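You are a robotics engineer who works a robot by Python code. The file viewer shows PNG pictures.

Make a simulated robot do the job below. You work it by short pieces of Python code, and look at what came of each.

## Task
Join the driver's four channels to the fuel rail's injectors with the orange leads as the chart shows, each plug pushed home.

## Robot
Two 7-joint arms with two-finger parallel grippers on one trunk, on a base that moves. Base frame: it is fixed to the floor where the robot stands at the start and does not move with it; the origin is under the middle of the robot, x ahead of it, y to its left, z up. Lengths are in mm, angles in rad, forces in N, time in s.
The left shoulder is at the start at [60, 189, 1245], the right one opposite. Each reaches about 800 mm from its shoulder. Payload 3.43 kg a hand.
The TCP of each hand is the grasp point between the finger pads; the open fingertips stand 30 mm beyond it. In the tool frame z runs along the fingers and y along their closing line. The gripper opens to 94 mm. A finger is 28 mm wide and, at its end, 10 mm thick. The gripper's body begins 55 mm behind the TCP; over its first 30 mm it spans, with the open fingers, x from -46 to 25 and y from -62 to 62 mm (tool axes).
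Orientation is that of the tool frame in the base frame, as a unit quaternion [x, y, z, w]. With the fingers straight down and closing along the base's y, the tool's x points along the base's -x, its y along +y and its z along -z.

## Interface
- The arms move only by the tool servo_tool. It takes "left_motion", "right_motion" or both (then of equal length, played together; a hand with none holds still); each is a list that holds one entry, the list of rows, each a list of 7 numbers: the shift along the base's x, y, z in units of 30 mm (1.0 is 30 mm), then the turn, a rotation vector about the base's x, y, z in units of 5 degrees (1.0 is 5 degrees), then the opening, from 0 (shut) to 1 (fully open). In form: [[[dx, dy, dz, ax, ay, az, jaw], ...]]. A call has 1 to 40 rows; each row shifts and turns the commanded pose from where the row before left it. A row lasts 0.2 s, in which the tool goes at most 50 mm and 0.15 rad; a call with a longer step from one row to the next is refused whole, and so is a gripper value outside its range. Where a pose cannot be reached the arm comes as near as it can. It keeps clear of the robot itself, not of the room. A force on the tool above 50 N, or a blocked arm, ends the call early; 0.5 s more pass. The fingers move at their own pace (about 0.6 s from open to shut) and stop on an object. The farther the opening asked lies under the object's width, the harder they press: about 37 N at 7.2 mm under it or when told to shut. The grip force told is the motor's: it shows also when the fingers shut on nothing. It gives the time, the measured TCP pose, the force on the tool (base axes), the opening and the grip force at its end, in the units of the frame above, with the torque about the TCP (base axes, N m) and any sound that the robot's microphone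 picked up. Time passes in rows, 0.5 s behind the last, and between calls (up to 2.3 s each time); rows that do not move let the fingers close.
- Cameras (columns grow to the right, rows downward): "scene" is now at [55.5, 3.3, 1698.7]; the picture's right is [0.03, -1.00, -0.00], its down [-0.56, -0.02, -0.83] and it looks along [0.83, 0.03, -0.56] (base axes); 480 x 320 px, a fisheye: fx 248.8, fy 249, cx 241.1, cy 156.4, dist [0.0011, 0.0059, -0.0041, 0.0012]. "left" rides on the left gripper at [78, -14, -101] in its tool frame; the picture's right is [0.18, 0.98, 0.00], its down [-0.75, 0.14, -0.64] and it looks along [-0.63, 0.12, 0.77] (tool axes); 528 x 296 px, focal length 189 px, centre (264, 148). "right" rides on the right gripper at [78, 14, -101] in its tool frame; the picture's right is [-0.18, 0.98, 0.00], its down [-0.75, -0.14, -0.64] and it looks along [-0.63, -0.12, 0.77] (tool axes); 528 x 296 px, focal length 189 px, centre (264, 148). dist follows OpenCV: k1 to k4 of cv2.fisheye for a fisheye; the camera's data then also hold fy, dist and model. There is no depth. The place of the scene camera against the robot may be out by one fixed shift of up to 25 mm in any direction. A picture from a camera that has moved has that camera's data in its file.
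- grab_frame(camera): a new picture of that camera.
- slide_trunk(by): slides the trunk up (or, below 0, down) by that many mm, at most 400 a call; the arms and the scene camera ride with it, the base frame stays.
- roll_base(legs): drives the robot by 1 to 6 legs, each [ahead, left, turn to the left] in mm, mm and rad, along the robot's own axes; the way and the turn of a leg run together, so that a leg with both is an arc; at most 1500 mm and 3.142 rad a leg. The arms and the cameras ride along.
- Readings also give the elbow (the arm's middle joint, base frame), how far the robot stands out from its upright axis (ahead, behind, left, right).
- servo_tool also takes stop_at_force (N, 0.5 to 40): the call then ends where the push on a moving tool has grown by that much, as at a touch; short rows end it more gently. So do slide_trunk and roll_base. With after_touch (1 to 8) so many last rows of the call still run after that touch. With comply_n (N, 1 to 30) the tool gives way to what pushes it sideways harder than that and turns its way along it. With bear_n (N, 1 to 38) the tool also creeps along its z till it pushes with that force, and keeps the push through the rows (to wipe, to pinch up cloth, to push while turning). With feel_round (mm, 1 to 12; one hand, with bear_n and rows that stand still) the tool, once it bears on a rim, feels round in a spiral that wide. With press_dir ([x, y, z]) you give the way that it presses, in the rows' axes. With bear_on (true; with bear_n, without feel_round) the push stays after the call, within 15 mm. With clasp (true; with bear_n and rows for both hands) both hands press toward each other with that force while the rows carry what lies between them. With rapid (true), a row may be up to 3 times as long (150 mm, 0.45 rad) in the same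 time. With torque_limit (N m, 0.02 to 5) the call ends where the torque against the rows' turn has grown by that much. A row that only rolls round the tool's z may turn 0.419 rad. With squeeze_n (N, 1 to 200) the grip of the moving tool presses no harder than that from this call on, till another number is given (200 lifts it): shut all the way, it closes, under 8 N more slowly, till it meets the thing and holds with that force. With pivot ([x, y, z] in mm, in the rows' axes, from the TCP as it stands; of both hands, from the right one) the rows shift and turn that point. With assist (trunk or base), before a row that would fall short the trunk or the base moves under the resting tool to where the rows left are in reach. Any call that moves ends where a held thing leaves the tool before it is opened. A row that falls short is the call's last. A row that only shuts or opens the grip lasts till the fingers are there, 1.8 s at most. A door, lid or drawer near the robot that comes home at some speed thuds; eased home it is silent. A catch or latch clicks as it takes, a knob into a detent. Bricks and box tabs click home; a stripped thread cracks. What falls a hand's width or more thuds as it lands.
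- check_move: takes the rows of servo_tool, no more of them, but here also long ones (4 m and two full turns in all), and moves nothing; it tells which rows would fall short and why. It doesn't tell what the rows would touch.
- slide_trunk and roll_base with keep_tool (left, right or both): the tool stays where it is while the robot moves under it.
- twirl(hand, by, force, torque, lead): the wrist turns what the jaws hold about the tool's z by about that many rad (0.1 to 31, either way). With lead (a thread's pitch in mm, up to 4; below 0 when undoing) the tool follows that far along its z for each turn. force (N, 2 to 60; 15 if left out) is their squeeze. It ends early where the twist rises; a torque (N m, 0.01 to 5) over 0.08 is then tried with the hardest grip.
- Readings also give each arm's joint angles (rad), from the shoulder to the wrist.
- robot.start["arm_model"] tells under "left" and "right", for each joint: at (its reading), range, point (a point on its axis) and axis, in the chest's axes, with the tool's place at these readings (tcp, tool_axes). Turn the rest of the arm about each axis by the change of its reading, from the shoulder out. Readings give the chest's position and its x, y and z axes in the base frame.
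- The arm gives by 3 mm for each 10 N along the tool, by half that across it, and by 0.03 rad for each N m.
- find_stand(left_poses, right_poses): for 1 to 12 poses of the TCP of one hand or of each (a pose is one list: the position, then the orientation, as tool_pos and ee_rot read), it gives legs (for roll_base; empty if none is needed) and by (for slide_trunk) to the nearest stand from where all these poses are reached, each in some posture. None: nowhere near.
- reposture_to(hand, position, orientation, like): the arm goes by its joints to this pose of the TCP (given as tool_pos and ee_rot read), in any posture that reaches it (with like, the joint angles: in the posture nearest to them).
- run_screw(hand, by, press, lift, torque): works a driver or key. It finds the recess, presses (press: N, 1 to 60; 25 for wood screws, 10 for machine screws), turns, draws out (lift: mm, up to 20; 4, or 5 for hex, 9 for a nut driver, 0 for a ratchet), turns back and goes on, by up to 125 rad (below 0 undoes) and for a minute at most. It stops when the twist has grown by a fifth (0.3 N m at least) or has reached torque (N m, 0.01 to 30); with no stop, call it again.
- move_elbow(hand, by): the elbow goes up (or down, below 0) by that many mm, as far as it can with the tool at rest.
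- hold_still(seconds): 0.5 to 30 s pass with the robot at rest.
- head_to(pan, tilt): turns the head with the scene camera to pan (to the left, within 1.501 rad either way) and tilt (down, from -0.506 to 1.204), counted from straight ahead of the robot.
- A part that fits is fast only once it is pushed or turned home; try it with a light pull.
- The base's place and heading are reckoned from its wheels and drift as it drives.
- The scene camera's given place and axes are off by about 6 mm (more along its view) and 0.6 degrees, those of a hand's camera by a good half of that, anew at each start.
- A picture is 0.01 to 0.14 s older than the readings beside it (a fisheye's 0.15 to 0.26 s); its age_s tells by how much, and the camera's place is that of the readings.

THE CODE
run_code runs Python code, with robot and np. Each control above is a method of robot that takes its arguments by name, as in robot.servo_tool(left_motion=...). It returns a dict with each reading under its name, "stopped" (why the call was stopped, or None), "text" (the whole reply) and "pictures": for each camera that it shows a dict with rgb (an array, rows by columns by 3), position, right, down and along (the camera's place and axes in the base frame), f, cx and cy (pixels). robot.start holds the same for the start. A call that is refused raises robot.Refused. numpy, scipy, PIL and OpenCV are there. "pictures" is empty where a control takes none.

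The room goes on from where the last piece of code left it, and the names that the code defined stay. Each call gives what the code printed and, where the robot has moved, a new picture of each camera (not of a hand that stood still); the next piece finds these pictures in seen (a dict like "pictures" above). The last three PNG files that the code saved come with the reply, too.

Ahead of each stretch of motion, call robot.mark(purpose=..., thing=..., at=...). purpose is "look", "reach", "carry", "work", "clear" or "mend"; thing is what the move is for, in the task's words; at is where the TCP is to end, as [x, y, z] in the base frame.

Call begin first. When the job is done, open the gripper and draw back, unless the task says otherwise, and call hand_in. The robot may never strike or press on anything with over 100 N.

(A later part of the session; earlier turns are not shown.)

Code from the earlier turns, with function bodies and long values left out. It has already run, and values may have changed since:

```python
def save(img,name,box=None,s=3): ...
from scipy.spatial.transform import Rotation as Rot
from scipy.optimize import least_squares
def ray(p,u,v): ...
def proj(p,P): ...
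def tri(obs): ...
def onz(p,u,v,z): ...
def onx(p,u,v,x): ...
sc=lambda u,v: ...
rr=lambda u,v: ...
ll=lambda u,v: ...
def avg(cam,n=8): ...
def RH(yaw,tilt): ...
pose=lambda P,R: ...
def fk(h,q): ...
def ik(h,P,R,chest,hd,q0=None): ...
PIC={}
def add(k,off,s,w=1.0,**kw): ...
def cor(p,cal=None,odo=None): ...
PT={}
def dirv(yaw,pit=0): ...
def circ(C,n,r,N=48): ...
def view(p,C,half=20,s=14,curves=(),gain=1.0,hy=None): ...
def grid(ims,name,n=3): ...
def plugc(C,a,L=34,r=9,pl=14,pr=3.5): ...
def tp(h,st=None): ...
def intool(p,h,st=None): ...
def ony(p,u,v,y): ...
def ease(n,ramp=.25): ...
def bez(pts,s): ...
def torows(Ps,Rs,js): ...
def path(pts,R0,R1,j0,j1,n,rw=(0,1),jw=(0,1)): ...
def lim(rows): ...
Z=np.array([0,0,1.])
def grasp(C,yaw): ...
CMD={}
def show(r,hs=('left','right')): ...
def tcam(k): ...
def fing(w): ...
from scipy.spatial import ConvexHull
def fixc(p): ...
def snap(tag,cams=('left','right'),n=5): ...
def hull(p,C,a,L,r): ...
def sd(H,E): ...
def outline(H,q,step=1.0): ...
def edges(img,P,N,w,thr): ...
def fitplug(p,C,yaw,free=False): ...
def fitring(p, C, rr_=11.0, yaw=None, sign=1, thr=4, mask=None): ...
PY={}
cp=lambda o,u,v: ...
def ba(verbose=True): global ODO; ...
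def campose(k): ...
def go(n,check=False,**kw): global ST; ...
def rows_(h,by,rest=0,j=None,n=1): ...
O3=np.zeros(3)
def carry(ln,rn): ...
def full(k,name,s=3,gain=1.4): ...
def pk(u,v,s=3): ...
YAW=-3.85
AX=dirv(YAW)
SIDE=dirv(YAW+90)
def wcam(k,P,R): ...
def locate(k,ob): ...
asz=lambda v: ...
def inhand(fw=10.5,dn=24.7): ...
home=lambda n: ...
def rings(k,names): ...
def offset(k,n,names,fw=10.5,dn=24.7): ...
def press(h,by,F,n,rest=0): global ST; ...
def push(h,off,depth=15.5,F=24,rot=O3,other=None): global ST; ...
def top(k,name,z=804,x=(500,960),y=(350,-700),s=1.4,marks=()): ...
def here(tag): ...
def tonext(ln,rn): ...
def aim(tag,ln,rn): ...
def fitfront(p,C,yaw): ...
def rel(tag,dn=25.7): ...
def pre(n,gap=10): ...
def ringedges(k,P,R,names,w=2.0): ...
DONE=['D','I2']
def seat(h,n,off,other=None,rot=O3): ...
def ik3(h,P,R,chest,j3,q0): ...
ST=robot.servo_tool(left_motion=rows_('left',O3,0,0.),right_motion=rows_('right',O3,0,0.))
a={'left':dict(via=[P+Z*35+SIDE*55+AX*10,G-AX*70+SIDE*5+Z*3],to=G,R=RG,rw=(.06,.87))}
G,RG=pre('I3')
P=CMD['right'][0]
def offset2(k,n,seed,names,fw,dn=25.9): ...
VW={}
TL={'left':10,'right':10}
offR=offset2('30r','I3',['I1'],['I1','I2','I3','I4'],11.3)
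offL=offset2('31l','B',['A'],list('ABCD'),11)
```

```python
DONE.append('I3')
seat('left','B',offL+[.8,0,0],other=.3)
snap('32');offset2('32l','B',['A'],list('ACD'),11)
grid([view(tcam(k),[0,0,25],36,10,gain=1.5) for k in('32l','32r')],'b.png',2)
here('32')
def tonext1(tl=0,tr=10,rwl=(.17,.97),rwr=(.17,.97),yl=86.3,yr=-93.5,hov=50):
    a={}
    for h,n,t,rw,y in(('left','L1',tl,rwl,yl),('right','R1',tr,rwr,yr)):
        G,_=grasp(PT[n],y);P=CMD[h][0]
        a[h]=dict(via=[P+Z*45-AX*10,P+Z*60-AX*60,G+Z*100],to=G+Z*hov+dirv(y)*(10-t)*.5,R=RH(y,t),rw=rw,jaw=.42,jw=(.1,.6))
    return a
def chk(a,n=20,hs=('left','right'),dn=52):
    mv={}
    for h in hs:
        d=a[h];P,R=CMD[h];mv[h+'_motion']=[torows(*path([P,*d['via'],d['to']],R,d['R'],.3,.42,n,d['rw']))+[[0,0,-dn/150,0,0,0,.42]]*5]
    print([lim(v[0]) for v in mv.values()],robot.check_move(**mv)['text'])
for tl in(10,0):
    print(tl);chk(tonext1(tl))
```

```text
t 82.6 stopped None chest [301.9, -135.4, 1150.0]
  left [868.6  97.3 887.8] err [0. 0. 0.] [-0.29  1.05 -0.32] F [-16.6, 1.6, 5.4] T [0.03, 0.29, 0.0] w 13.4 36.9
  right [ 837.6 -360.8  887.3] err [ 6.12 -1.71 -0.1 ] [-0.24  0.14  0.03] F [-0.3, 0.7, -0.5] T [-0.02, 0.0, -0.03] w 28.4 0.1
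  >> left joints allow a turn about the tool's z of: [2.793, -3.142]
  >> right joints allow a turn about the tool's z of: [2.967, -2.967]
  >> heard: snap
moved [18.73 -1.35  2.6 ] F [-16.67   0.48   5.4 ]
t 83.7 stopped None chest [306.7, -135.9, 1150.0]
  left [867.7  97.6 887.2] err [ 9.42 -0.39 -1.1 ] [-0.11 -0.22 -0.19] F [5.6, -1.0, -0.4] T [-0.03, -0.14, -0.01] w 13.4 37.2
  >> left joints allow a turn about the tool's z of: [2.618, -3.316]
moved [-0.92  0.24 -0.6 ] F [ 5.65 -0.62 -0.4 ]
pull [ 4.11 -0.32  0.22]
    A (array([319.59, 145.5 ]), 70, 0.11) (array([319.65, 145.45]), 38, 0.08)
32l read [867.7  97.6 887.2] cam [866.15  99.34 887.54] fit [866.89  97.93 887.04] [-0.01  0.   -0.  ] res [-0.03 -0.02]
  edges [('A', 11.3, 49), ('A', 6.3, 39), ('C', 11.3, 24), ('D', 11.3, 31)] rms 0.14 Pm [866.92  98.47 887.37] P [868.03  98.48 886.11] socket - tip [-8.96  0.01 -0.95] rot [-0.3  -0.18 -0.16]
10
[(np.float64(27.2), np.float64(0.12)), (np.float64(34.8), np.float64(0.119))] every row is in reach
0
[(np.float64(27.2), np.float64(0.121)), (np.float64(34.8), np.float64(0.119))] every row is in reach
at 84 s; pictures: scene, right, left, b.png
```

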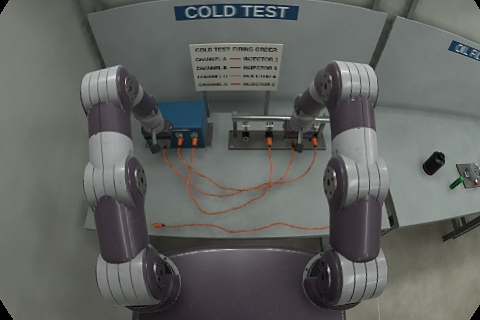

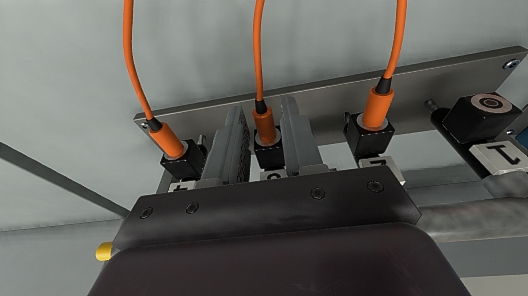

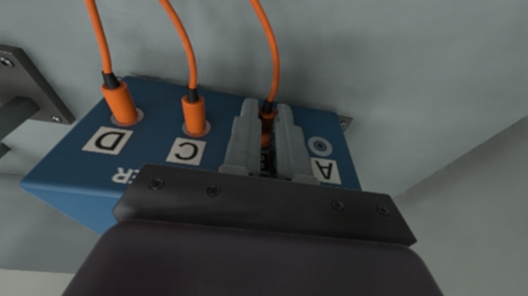

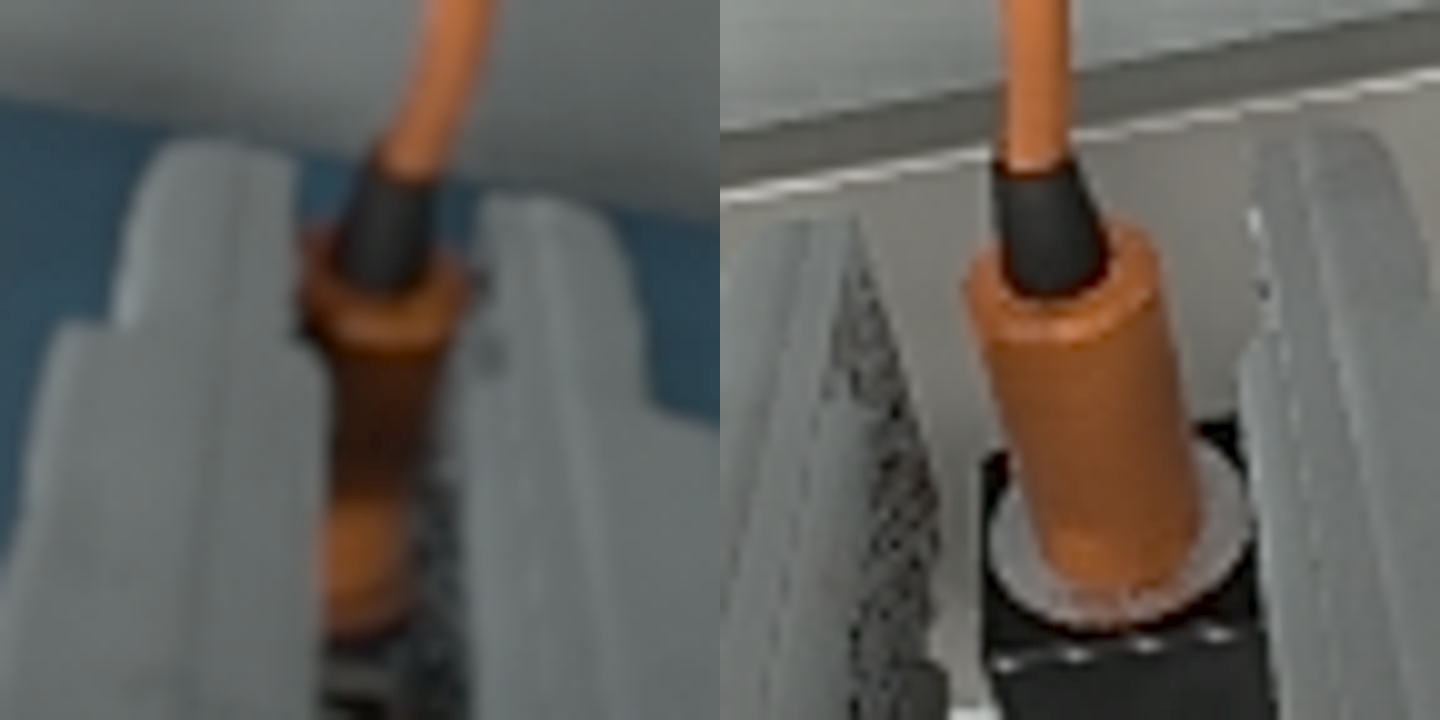

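```python
DONE.append('B')
p=wcam('32l',np.array([868.03,98.48,886.11]),CMD['left'][1]);o,dd=ray(p,20.5,186);print('driver top',o+dd*((PT['D']-o)@AX)/(dd@AX))
chest=np.array(ST['chest position']);print(ST['left_joint angles'],ST['right_joint angles'])
for h,n,y,t in(('right','R1',-93.5,10),('right','R1',-93.5,7),('left','L1',86.3,10),('left','L1',86.3,0)):
  for dz in(0,-50,-100):
    for hv in(50,0):
        q=np.array([.5,1,-.2,2.4,-1.5 if t else 0,.2,2.4]);q,e=ik3(h,grasp(PT[n]+Z*hv,y)[0],RH(y,t),chest+Z*dz,-.2,q);print(h,t,dz,hv,q)
```

```text
driver top [884.07 -36.27 925.32]
[0.176, 1.115, -0.279, 1.744, 0.098, 0.386, -0.272] [0.002, 1.066, -0.206, 1.742, -0.016, 0.363, 0.016]
right 10 0 50 [ 0.68  0.86 -0.2   2.58 -2.55  0.25  3.45]
right 10 0 0 [ 0.68  1.06 -0.2   2.51 -2.75  0.36  3.66]
right 10 -50 50 [ 0.68  0.66 -0.2   2.61 -1.83  0.14  2.71]
right 10 -50 0 [ 0.68  0.86 -0.2   2.58 -2.55  0.25  3.45]
right 10 -100 50 [ 0.68  0.47 -0.2   2.6  -0.69  0.21  1.57]
right 10 -100 0 [ 0.68  0.66 -0.2   2.61 -1.83  0.14  2.71]
right 7 0 50 [ 0.71  0.86 -0.2   2.55 -2.57  0.17  3.44]
right 7 0 0 [ 0.71  1.05 -0.2   2.49 -2.81  0.29  3.68]
right 7 -50 50 [ 0.71  0.66 -0.2   2.58 -1.35  0.1   2.21]
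right 7 -50 0 [ 0.71  0.86 -0.2   2.55 -2.57  0.17  3.44]
right 7 -100 50 [ 0.71  0.47 -0.2   2.57 -0.41  0.24  1.25]
right 7 -100 0 [ 0.71  0.66 -0.2   2.58 -1.35  0.1   2.21]
left 10 0 50 [ 0.15  0.87 -0.2   2.75 -2.61  0.35  4.06]
left 10 0 0 [ 0.15  1.09 -0.2   2.67 -2.76  0.48  4.22]
left 10 -50 50 [ 0.15  0.63 -0.2   2.78 -2.09  0.2   3.52]
left 10 -50 0 [ 0.15  0.87 -0.2   2.75 -2.61  0.35  4.06]
left 10 -100 50 [ 0.15  0.4  -0.2   2.77 -0.87  0.23  2.28]
left 10 -100 0 [ 0.15  0.63 -0.2   2.78 -2.09  0.2   3.52]
left 0 0 50 [ 0.31  0.85 -0.2   2.72  0.   -0.23  1.25]
left 0 0 0 [ 0.31  1.07 -0.2   2.65  0.   -0.38  1.25]
left 0 -50 50 [ 0.31  0.62 -0.2   2.75  0.02 -0.03  1.24]
left 0 -50 0 [ 0.31  0.85 -0.2   2.72  0.   -0.23  1.25]
left 0 -100 50 [ 0.31  0.39 -0.2   2.74 -0.    0.21  1.26]
left 0 -100 0 [ 0.31  0.62 -0.2   2.75  0.02 -0.03  1.24]
at 84 s; pictures: none, as the robot has not moved
```

```python
def opath(pts,R0,y0,t0,y1,t1,j0,j1,n,yw,tw,jw=(0,1)):
    s=np.clip(ease(n),0,1);w=lambda a:np.clip((s-a[0])/(a[1]-a[0]),0,1);e0=(R0*RH(y0,t0).inv()).as_rotvec()
    Rs=Rot.concatenate([Rot.from_rotvec(e0*(1-min(1,3*si)))*RH(y0+(y1-y0)*a_,t0+(t1-t0)*b_) for si,a_,b_ in zip(s,w(yw),w(tw))])
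    return torows(bez(pts,s),Rs,j0+(j1-j0)*w(jw))
def grasp0(C,y):return np.array(C)-dirv(y)*7.5+Z*23.6,RH(y,0)
def plan1(n=20,dx=0,dy=0):
    GL,_=grasp0(PT['L1']+AX*dx,86.3);GR,_=grasp(PT['R1']+AX*dx,-93.5);mv={}
    for h,G_,y,t in(('left',GL,86.3+dy,0),('right',GR,-93.5-dy,10)):
        P,R=CMD[h];mv[h+'_motion']=[opath([P,P+Z*45-AX*10,P+Z*60-AX*60,G_+Z*100,G_+Z*50],R,YAW,10,y,t,.3,.42,n,(.2,.97),(.12,.45),(.1,.6))]
    return mv,GL,GR
for dx,dy in((0,0),(-8,6),(-20,15)):
    mv,GL,GR=plan1(20,dx,dy);print([lim(v[0]) for v in mv.values()],robot.check_move(**{k:[v[0]+[[0,0,-53/150,0,0,0,.42]]*5] for k,v in mv.items()})['text'])
```

```text
[(np.float64(27.2), np.float64(0.129)), (np.float64(34.8), np.float64(0.124))] every row is in reach
[(np.float64(28.1), np.float64(0.137)), (np.float64(35.5), np.float64(0.133))] every row is in reach
[(np.float64(29.3), np.float64(0.15)), (np.float64(36.5), np.float64(0.145))] every row is in reach
at 84 s; pictures: scene
```

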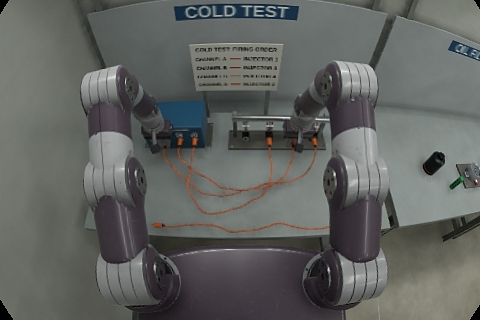

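```python
robot.mark(purpose="clear",thing="plug in channel B",at=list(map(float,tp('left')[0])))
ST=robot.servo_tool(left_motion=rows_('left',O3,0,.3));show(ST)
snap('33');here('33')
grid([view(tcam(k),[0,0,25],36,10,gain=1.5) for k in('33l','33r')],'b.png',2)
mv,GL,GR=plan1(20)
robot.mark(purpose="reach",thing="plugs of the fourth orange lead",at=list(map(float,GL+Z*50)))
ST=robot.servo_tool(**mv);CMD={'left':(GL+Z*50,RH(86.3,0)),'right':(GR+Z*50,RH(-93.5,10))};JAW={'left':.42,'right':.42};show(ST);print(ST['left_joint angles'],ST['right_joint angles'])
a=aim('34','L1','R1')
```

```text
t 85.2 stopped None chest [305.5, -135.2, 1150.4]
  left [867.9  98.  887.2] err [ 0.98 -0.47 -0.17] [-0.04  0.04 -0.02] F [-0.4, -0.5, -0.2] T [0.0, -0.01, -0.01] w 28.8 0.0
  right [ 838.5 -360.4  886.7] err [-0.33 -0.17  0.15] [-0.03 -0.17  0.03] F [0.9, 0.0, 0.2] T [-0.04, 0.03, -0.01] w 28.4 0.0
  >> left joints allow a turn about the tool's z of: [2.618, -3.142]
t 90.1 stopped None chest [302.9, -134.8, 1150.0]
  left [581.7 105.2 882. ] err [-3.66 -1.66 -0.05] [-0.25 -0.24 -0.11] F [-0.1, -0.1, -0.3] T [-0.03, 0.0, -0.01] w 38.7 0.0
  right [ 537.7 -534.4  884.5] err [-1.64 -0.09  0.85] [ 0.01 -0.07 -0.07] F [0.4, 0.0, -0.1] T [0.02, 0.0, 0.01] w 40.5 0.0
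  >> left joints allow a turn about the tool's z of: [6.283, -4.538]
  >> right joints allow a turn about the tool's z of: [1.745, -6.283]
[0.332, 0.684, 0.119, 2.555, -0.031, -0.22, 1.265] [0.677, 0.098, 1.018, 1.854, -1.138, 0.147, 2.019]
L1 (array([585.66, 116.55, 807.2 ]), np.float64(85.65767193611494), array([26.,  7.]), 0.17) d [-0.18  2.21 -1.25]
R1 (array([ 537.6, -546. ,  807.2]), np.float64(-94.20652106800462), array([26.  ,  7.01]), 0.15) d [-1.03 -0.21 -1.25]
at 90 s; pictures: scene, right, left, b.png, a.png
```

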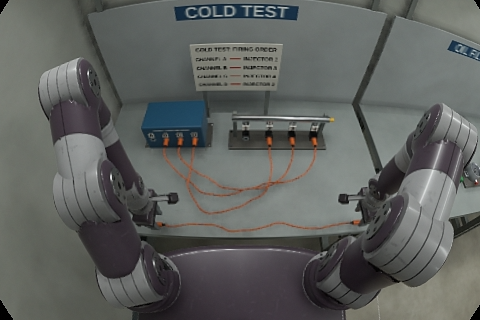

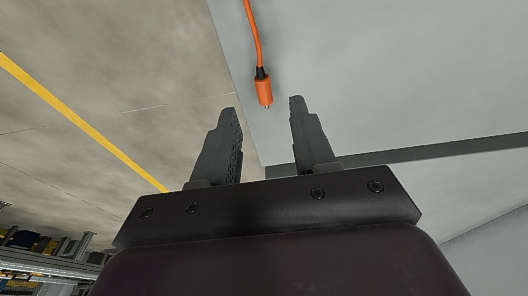

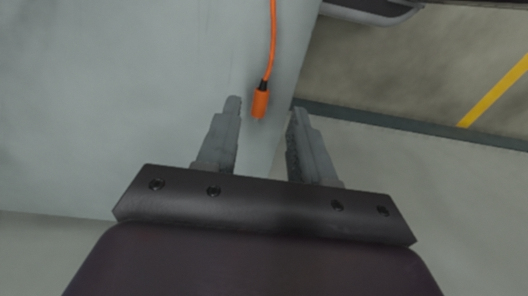

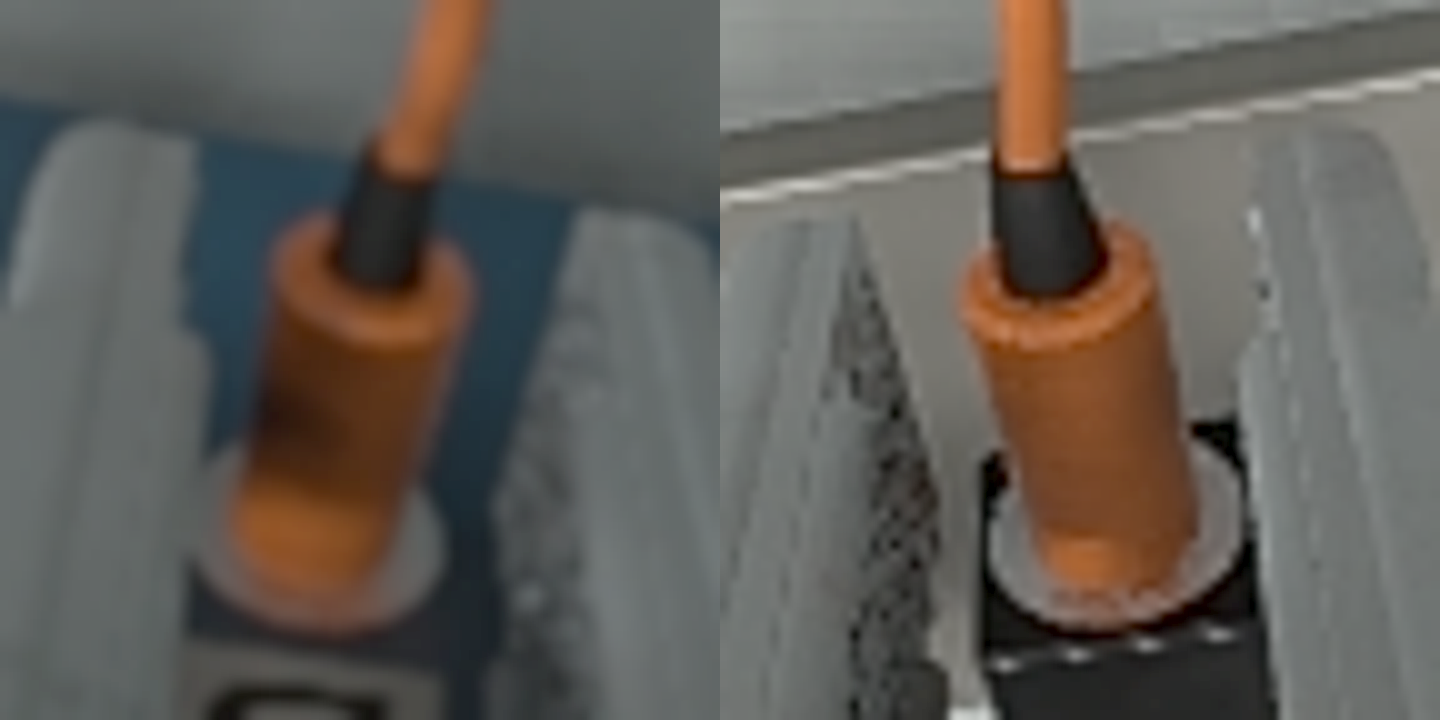

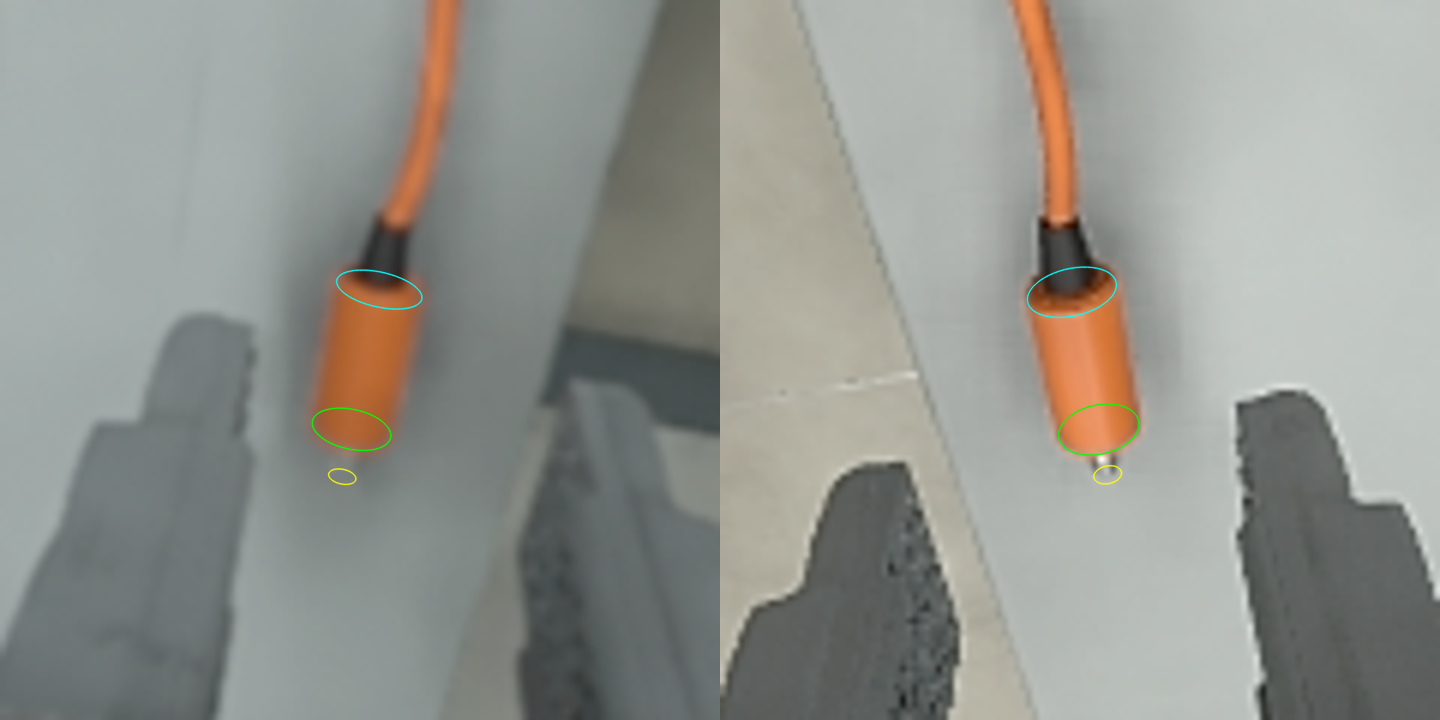

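```python
G,RG=grasp0(PT['L1']+dirv(PY['L1'])*.5,PY['L1']);a['left']=dict(via=[G+Z*32],to=G,R=RG)
G2,RG2=grasp(PT['R1']-Z*.9+dirv(PY['R1'])*.3,PY['R1']);a['right']=dict(via=[G2+Z*32],to=G2,R=RG2)
mv={h+'_motion':[torows(*path([CMD[h][0],*a[h]['via'],a[h]['to']],CMD[h][1],a[h]['R'],.42,.42,6))] for h in a};t_=robot.check_move(**mv)['text'];print(t_)
assert 'every row' in t_
robot.mark(purpose="reach",thing="plugs of the fourth orange lead",at=list(map(float,G)))
go(6,**a,stop_at_force=4);print(ST['left_joint angles'],ST['right_joint angles'])
TL['left']=0
def rel(tag):
    snap(tag);here(tag);out={};ims=[]
    for h in CMD:
        dn=26 if TL[h] else 24.8
        p=wcam(tag+h[0],np.array([500,500,500.]),RH(0,TL[h]));f=fitplug(p,np.array([510,500,500-dn]),0.5);f=fitfront(p,*f[:2]);out[h]=f[0]-500;print(h,CMD[h][0],'plug from TCP',out[h],f[1:])
        ims.append(view(p,f[0],45,8,plugc(f[0],dirv(f[1]),26,7,10,2.5),1.3))
    grid(ims,'a.png',2);return out
IH=rel('35')
```

```text
every row is in reach
t 92.7 stopped None chest [303.0, -134.5, 1150.0]
  left [584.7 108.6 830.2] err [-0.43 -0.97 -0.6 ] [0.08 0.08 0.05] F [0.4, 0.7, -0.5] T [-0.01, 0.05, -0.01] w 38.7 0.0
  right [ 538.3 -534.   831.3] err [-0.12  0.83 -0.2 ] [0.02 0.05 0.13] F [0.7, 0.0, 1.6] T [0.01, 0.02, -0.01] w 40.5 0.1
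  >> left joints allow a turn about the tool's z of: [4.189, -1.745]
  >> right joints allow a turn about the tool's z of: [1.571, -6.283]
[0.333, 0.859, 0.192, 2.431, 0.007, -0.34, 1.216] [0.675, 0.096, 1.339, 1.546, -1.21, 0.145, 2.101]
left [584.26 109.54 830.33] plug from TCP [  7.4   -1.29 -24.8 ] (np.float64(0.2567736744928106), 64, np.float64(0.3983478116740707))
right [ 538.29 -533.99  831.51] plug from TCP [ 13.64   0.3  -26.  ] (np.float64(-0.15664239502864605), 55, np.float64(0.2035900647892204))
at 93 s; pictures: scene, right, left, a.png
```

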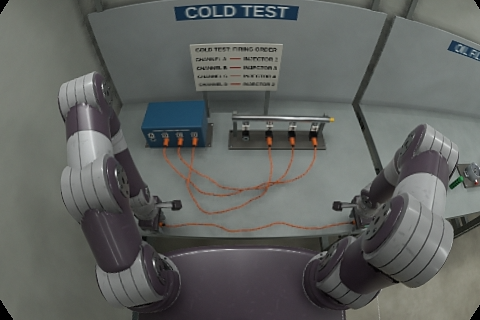

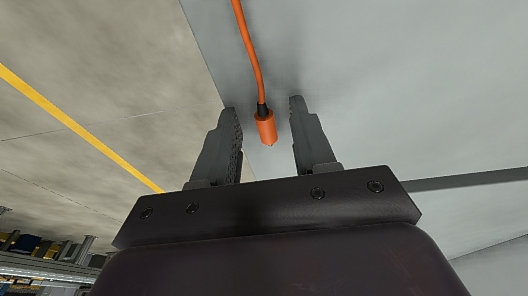

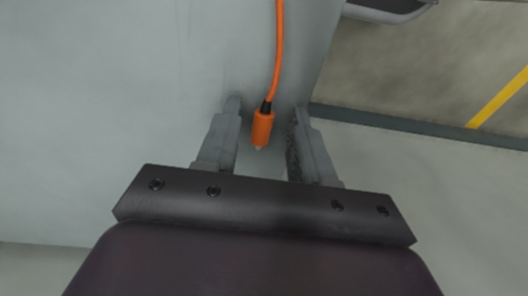

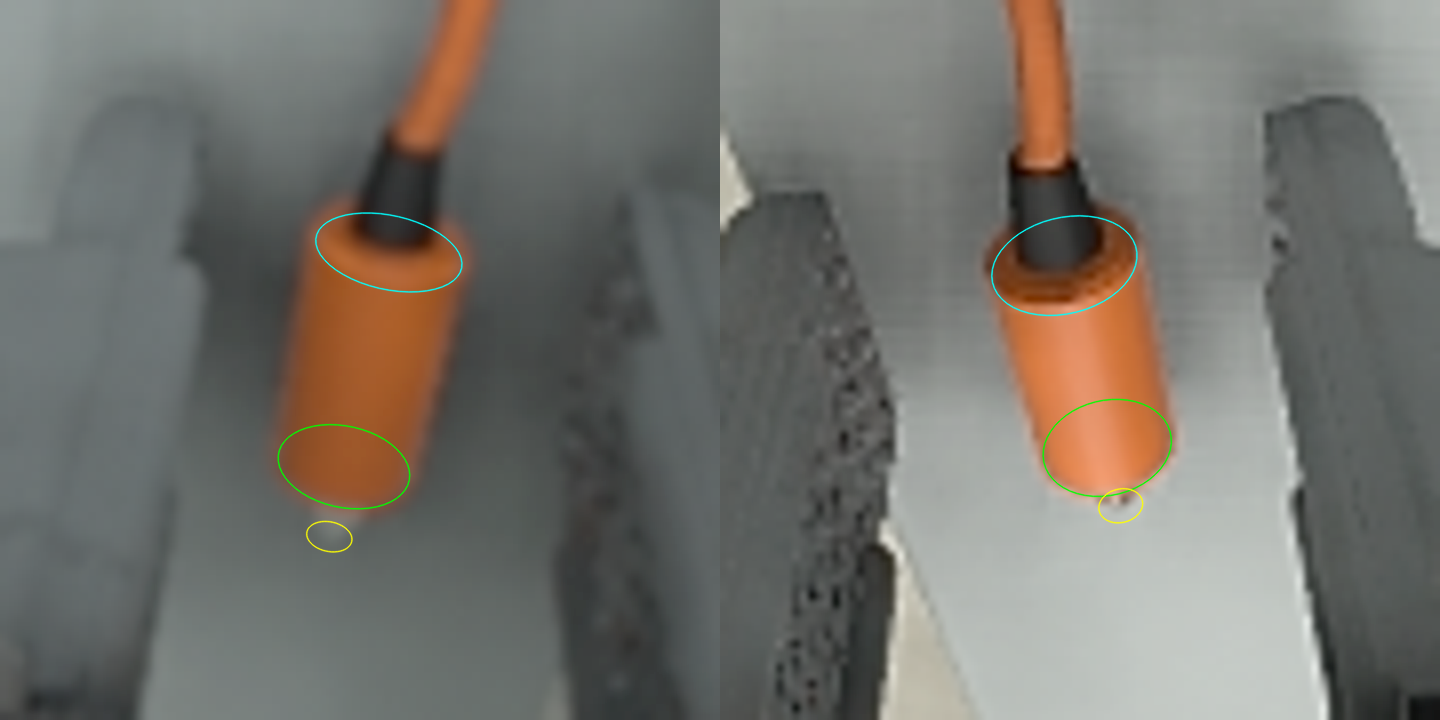

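```python
ST=robot.servo_tool(left_motion=rows_('left',O3,0,0.),right_motion=rows_('right',O3,0,0.));show(ST)
assert all(12.5<ST[h+'_grip_width']<14.5 for h in CMD)
snap('36');here('36')
G=PT['A']-AX*(7.4+23+10)+Z*24.6;P=CMD['left'][0];a={'left':dict(via=[P+Z*80+AX*55,G-AX*100+Z*15],to=G,R=RH(YAW,0),rw=(.1,.9))}
G,RG=pre('I1',13);P=CMD['right'][0];a['right']=dict(via=[P+Z*100+AX*60+SIDE*20,G-AX*105+Z*30],to=G,R=RG,rw=(.1,.9))
mv={h+'_motion':[torows(*path([CMD[h][0],*a[h]['via'],a[h]['to']],CMD[h][1],a[h]['R'],0,0,20,(.1,.9)))+[[*map(float,AX/2),0,0,0,0]]*2] for h in a};t_=robot.check_move(**mv)['text'];print(t_,[lim(v[0]) for v in mv.values()])
assert 'every row' in t_
robot.mark(purpose="carry",thing="fourth orange lead, to channel A and injector 1",at=list(map(float,a['left']['to'])))
go(20,**a);print(ST['left_joint angles'],ST['right_joint angles'])
snap('37',('left','right','scene'))
def inh(t,fw,dn):return [RH(0,t).inv().apply(c) for c in plugc(np.array([fw,0,-dn]),dirv(0),26,7,10,2.5)]
grid([view(tcam('37l'),[0,0,25],36,10,inh(0,7.4,24.6),1.6),view(tcam('37r'),[0,0,25],36,10,inh(10,13.3,25.6),1.6)],'a.png',2)
offL=offset2('37l','A',[],list('ABCD'),7.4,24.6);offR=offset2('37r','I1',[],['I1','I2','I3','I4'],13.6,25.6)
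grid([VW['37l'],VW['37r']],'b.png',1)
_=top('37s','c.png')
```

```text
t 93.3 stopped None chest [303.0, -134.7, 1150.0]
  left [584.6 108.5 830.4] err [ 0.34 -1.04  0.07] [-0.02  0.09 -0.01] F [-0.2, 0.1, 0.1] T [0.02, 0.03, 0.0] w 13.2 37.0
  right [ 538.  -533.5  831.3] err [-0.29  0.49 -0.21] [-0.16  0.22 -0.  ] F [-0.3, 1.7, 2.9] T [0.05, 0.01, 0.02] w 13.4 37.3
  >> left joints allow a turn about the tool's z of: [4.189, -1.745]
  >> right joints allow a turn about the tool's z of: [1.571, -6.283]
every row is in reach [(np.float64(19.2), np.float64(0.119)), (np.float64(36.2), np.float64(0.12))]
t 98.3 stopped None chest [306.2, -133.9, 1153.6]
  left [860.7 153.5 883.5] err [ 4.27  0.26 -0.46] [ 0.    0.   -0.28] F [0.1, -0.9, 0.6] T [-0.01, 0.0, -0.02] w 13.2 37.1
  right [ 827.7 -190.8  884.8] err [ 0.91 -0.71 -1.37] [ 0.21 -0.11  0.07] F [-0.2, 0.6, 0.0] T [0.02, -0.01, -0.01] w 13.4 36.7
  >> left joints allow a turn about the tool's z of: [2.618, -3.142]
  >> right joints allow a turn about the tool's z of: [2.443, -3.491]
[0.271, 1.096, -0.065, 1.421, 0.0, 0.688, -0.279] [-0.367, 1.005, -0.023, 1.599, -0.157, 0.396, 0.511]
  edges [('A', 11.3, 26), ('A', 6.3, 12), ('B', 11.3, 25), ('C', 11.3, 29), ('D', 11.3, 28)] rms 0.17 Pm [860.25 153.6  884.01] P [860.27 153.84 883.83] socket - tip [ 6.22 -0.77  0.15] rot [-0.12  0.03 -0.07]
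  edges [('I1', 11.3, 25), ('I1', 6.3, 17), ('I2', 11.3, 15), ('I3', 11.3, 20), ('I4', 11.3, 16)] rms 0.34 Pm [ 827.   -190.07  884.81] P [ 827.   -189.7   883.39] socket - tip [ 9.17 -0.72  2.41] rot [ 0.24 -0.11  0.01]
at 98 s; pictures: scene, right, left, a.png, b.png, c.png
```

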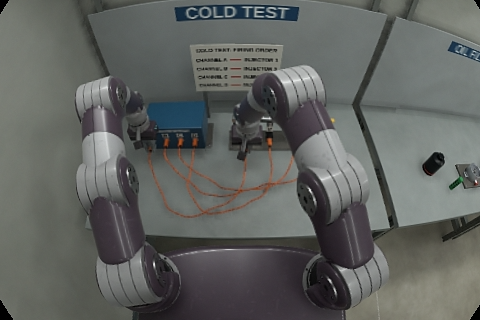

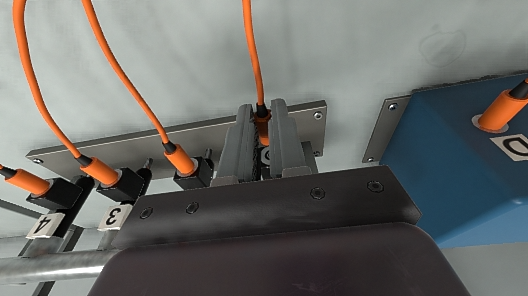

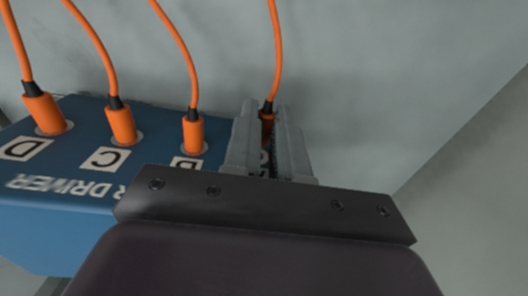

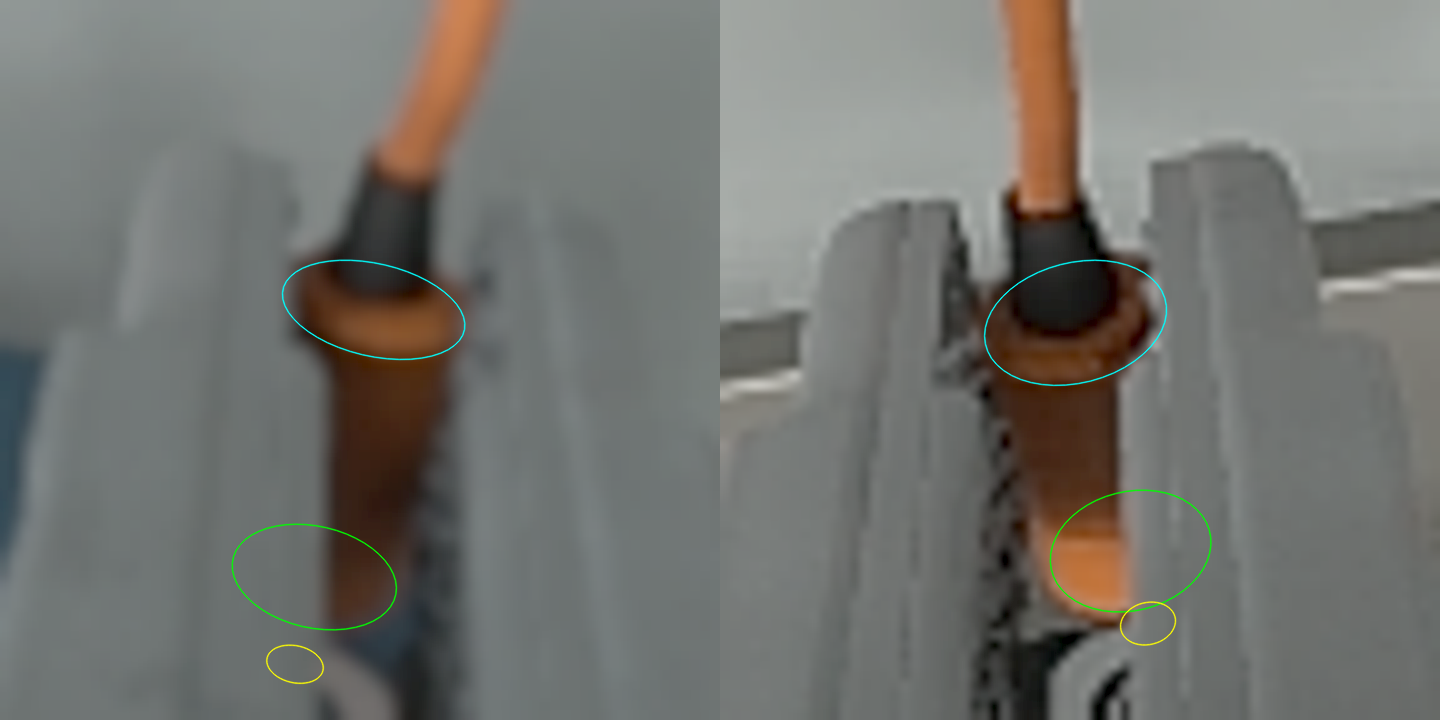

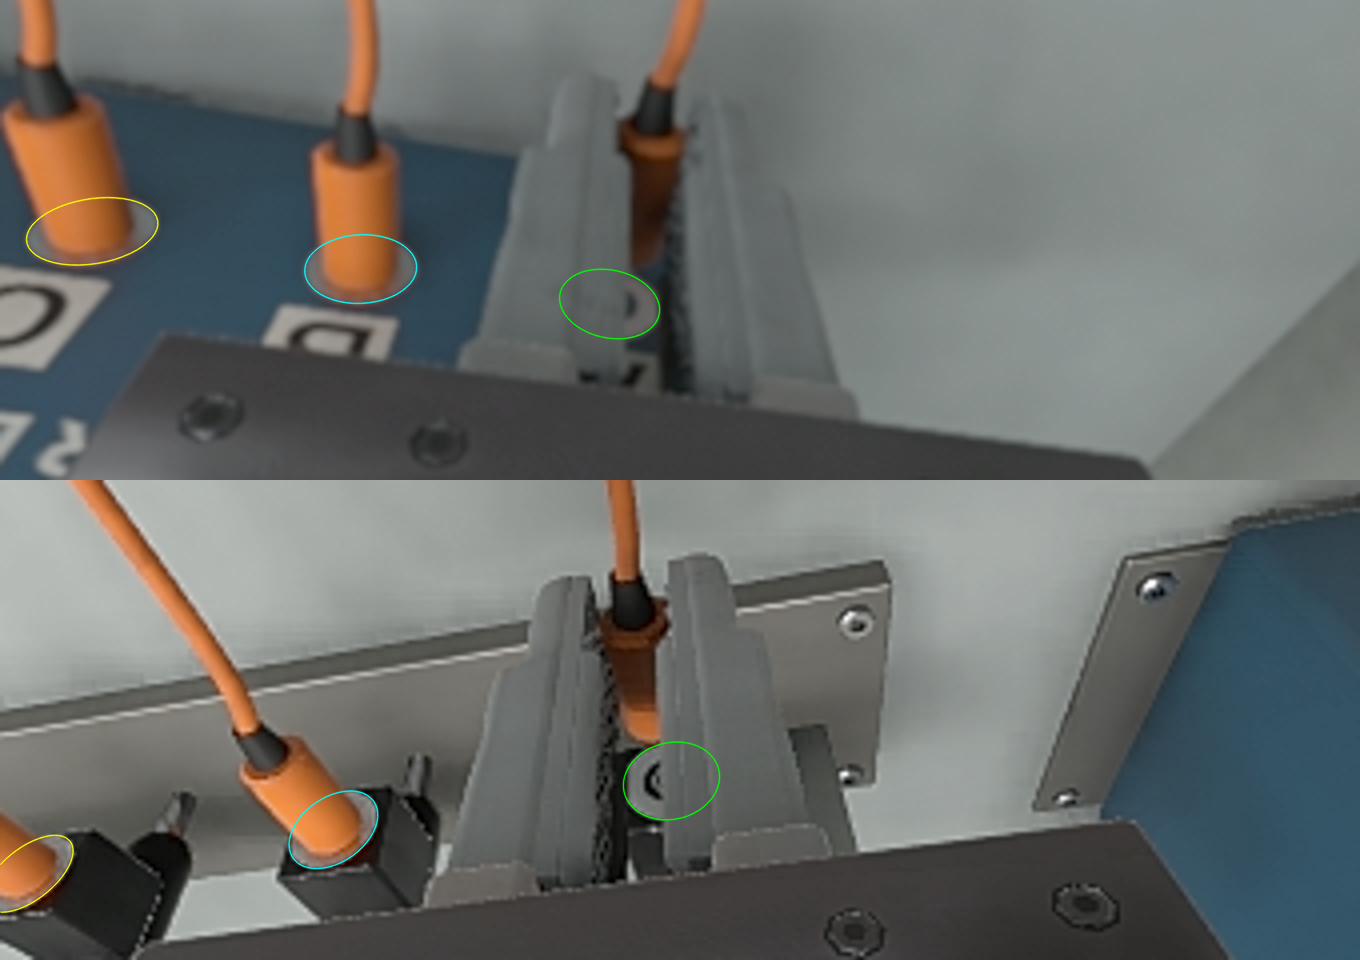

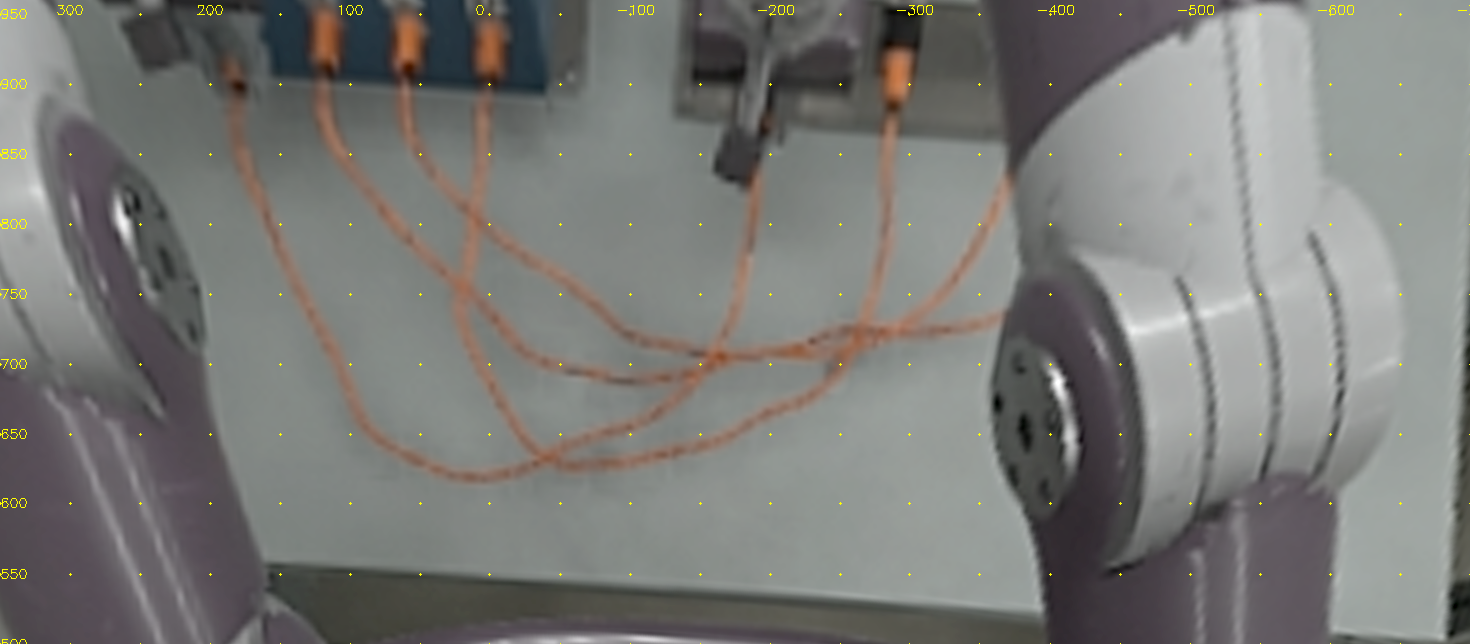

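```python
ob=[(n,104+(u+.5)/4-.5,80+(v+.5)/4-.5,1.) for n,u,v in(('s1',855,142),('s2',1157,107),('s3',1066,318))]
pc=wcam('37r',np.array([827.,-189.7,883.39]),Rot.from_rotvec(np.radians(AX*.24-SIDE*.11))*RH(YAW,10))
ob+=[(n,*proj(pc,PT[n]),w) for n,w in(('I1',1.5),('I2',1.))]
P,R=locate('37r',ob);o2=asz(PT['I1']-P-AX*36.6+Z*25.6);print(o2)
```

```text
37r read [ 827.7 -190.8  884.8] cam [ 826.29 -189.33  884.82] fit [ 826.4  -189.53  883.73] [-0.02 -0.01  0.02] res [ 0.58 -1.51 -0.45 -0.44 -0.19  1.13 -0.32  0.48  0.55  0.04]
[ 9.83 -0.74  2.14]
at 98 s; pictures: none, as the robot has not moved
```

```python
seat('right','I1',np.array([9.8,-.6,2.0]))
snap('38');offset2('38r','I1',[],['I2','I3'],13.6,25.6);offL=offset2('38l','A',[],list('ABCD'),7.4,24.6)
grid([VW['38l'],VW['38r']],'b.png',1)
```

```text
t 101.0 stopped None chest [302.0, -134.1, 1153.7]
  left [858.3 153.9 885.3] err [1.87 0.66 1.34] [-0.11  0.   -0.28] F [-0.5, -0.5, -0.1] T [0.03, 0.03, -0.04] w 13.2 36.3
  right [ 845.8 -192.2  886.3] err [0. 0. 0.] [0.23 0.81 0.19] F [-20.0, 4.2, 5.0] T [0.08, 0.26, 0.02] w 13.4 36.9
  >> right joints allow a turn about the tool's z of: [2.443, -3.316]
  >> heard: snap
moved [18.15 -0.18  1.5 ] F [-20.24   2.85   5.  ]
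t 102.1 stopped None chest [307.4, -134.8, 1153.0]
  right [ 847.8 -191.9  885.9] err [13.39 -0.47 -0.9 ] [ 0.2  -0.46  0.07] F [6.4, 0.2, -2.4] T [0.02, -0.13, 0.03] w 13.4 36.6
  >> right joints allow a turn about the tool's z of: [2.443, -3.491]
moved [ 1.98  0.43 -0.4 ] F [ 6.37  0.63 -2.4 ]
pull [ 4.84  0.7  -1.35]
  edges [('I2', 11.3, 21), ('I3', 11.3, 21)] rms 0.35 Pm [ 848.21 -191.68  886.38] P [ 846.25 -191.67  885.86] socket - tip [-10.32  -0.12  -0.28] rot [ 0.28 -0.44  0.09]
  edges [('A', 11.3, 26), ('A', 6.3, 12), ('B', 11.3, 26), ('C', 11.3, 31), ('D', 11.3, 28)] rms 0.19 Pm [859.68 153.52 883.75] P [860.67 153.66 883.63] socket - tip [ 5.83 -0.67  0.38] rot [-0.08  0.09 -0.01]
at 102 s; pictures: scene, right, b.png
```

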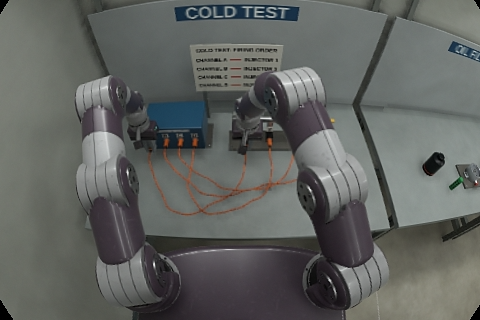

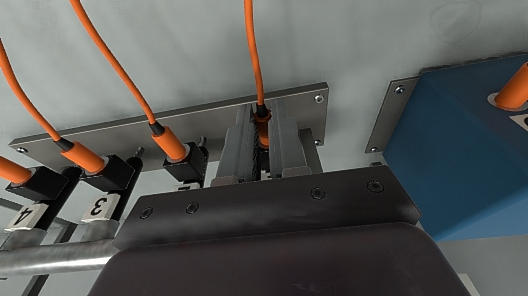

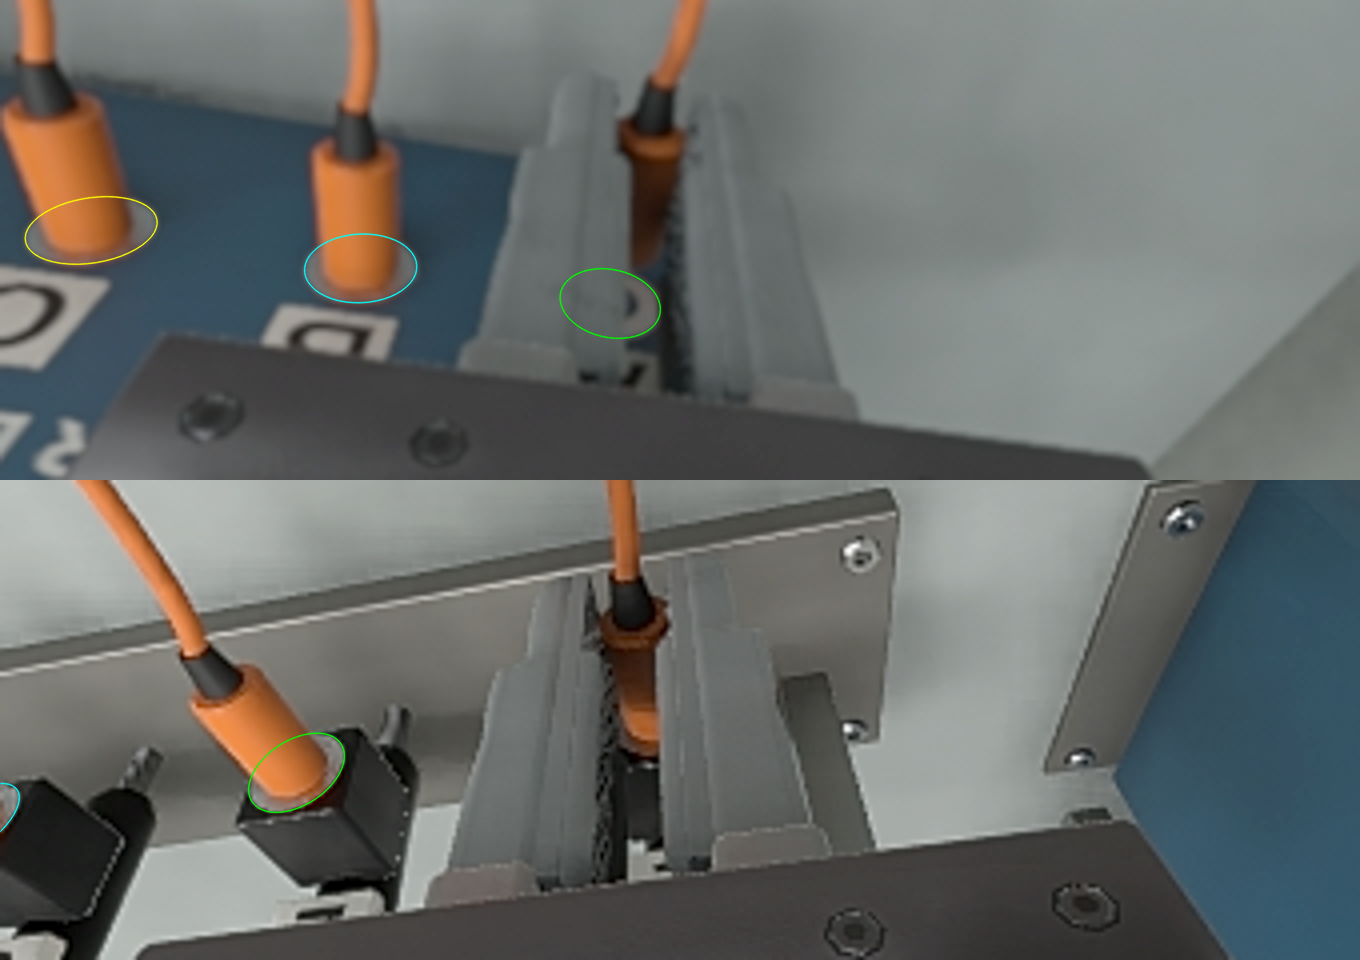

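```python
DONE.append('I1')
seat('left','A',offL+[1.0,0,.2],other=.3)
snap('39');o=offset2('39l','A',[],list('BCD'),7.4,24.6)
grid([view(tcam(k),[0,0,25],36,10,gain=1.5) for k in('39l','39r')],'b.png',2)
```

```text
t 106.5 stopped None chest [302.5, -134.3, 1153.2]
  left [876.1 151.3 884.1] err [0. 0. 0.] [0.14 0.68 0.07] F [-12.6, 5.4, 3.6] T [0.14, 0.15, 0.07] w 13.2 37.4
  right [ 847.6 -191.7  885.9] err [13.19 -0.27 -0.9 ] [0.21 0.01 0.19] F [0.8, 0.2, 0.0] T [-0.01, 0.04, 0.03] w 28.2 0.0
  >> left joints allow a turn about the tool's z of: [2.618, -3.142]
  >> right joints allow a turn about the tool's z of: [2.443, -3.491]
  >> heard: snap
moved [16.38 -0.6   1.  ] F [-12.93   4.54   3.6 ]
t 107.5 stopped None chest [306.8, -135.0, 1154.4]
  left [875.7 151.2 883.8] err [ 8.01 -0.67 -0.8 ] [ 0.22 -0.35  0.18] F [6.4, 2.4, -1.0] T [0.07, -0.1, 0.04] w 13.2 37.3
  >> left joints allow a turn about the tool's z of: [2.618, -3.142]
moved [-0.39 -0.13 -0.3 ] F [ 6.22  2.82 -1.  ]
pull [ 5.06  3.36 -0.13]
  edges [('B', 11.3, 27), ('C', 11.3, 28), ('D', 11.3, 30)] rms 0.14 Pm [875.35 151.09 884.21] P [876.04 151.76 884.73] socket - tip [-9.84 -0.05 -0.97] rot [ 0.22 -0.38  0.21]
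at 108 s; pictures: scene, right, left, b.png
```

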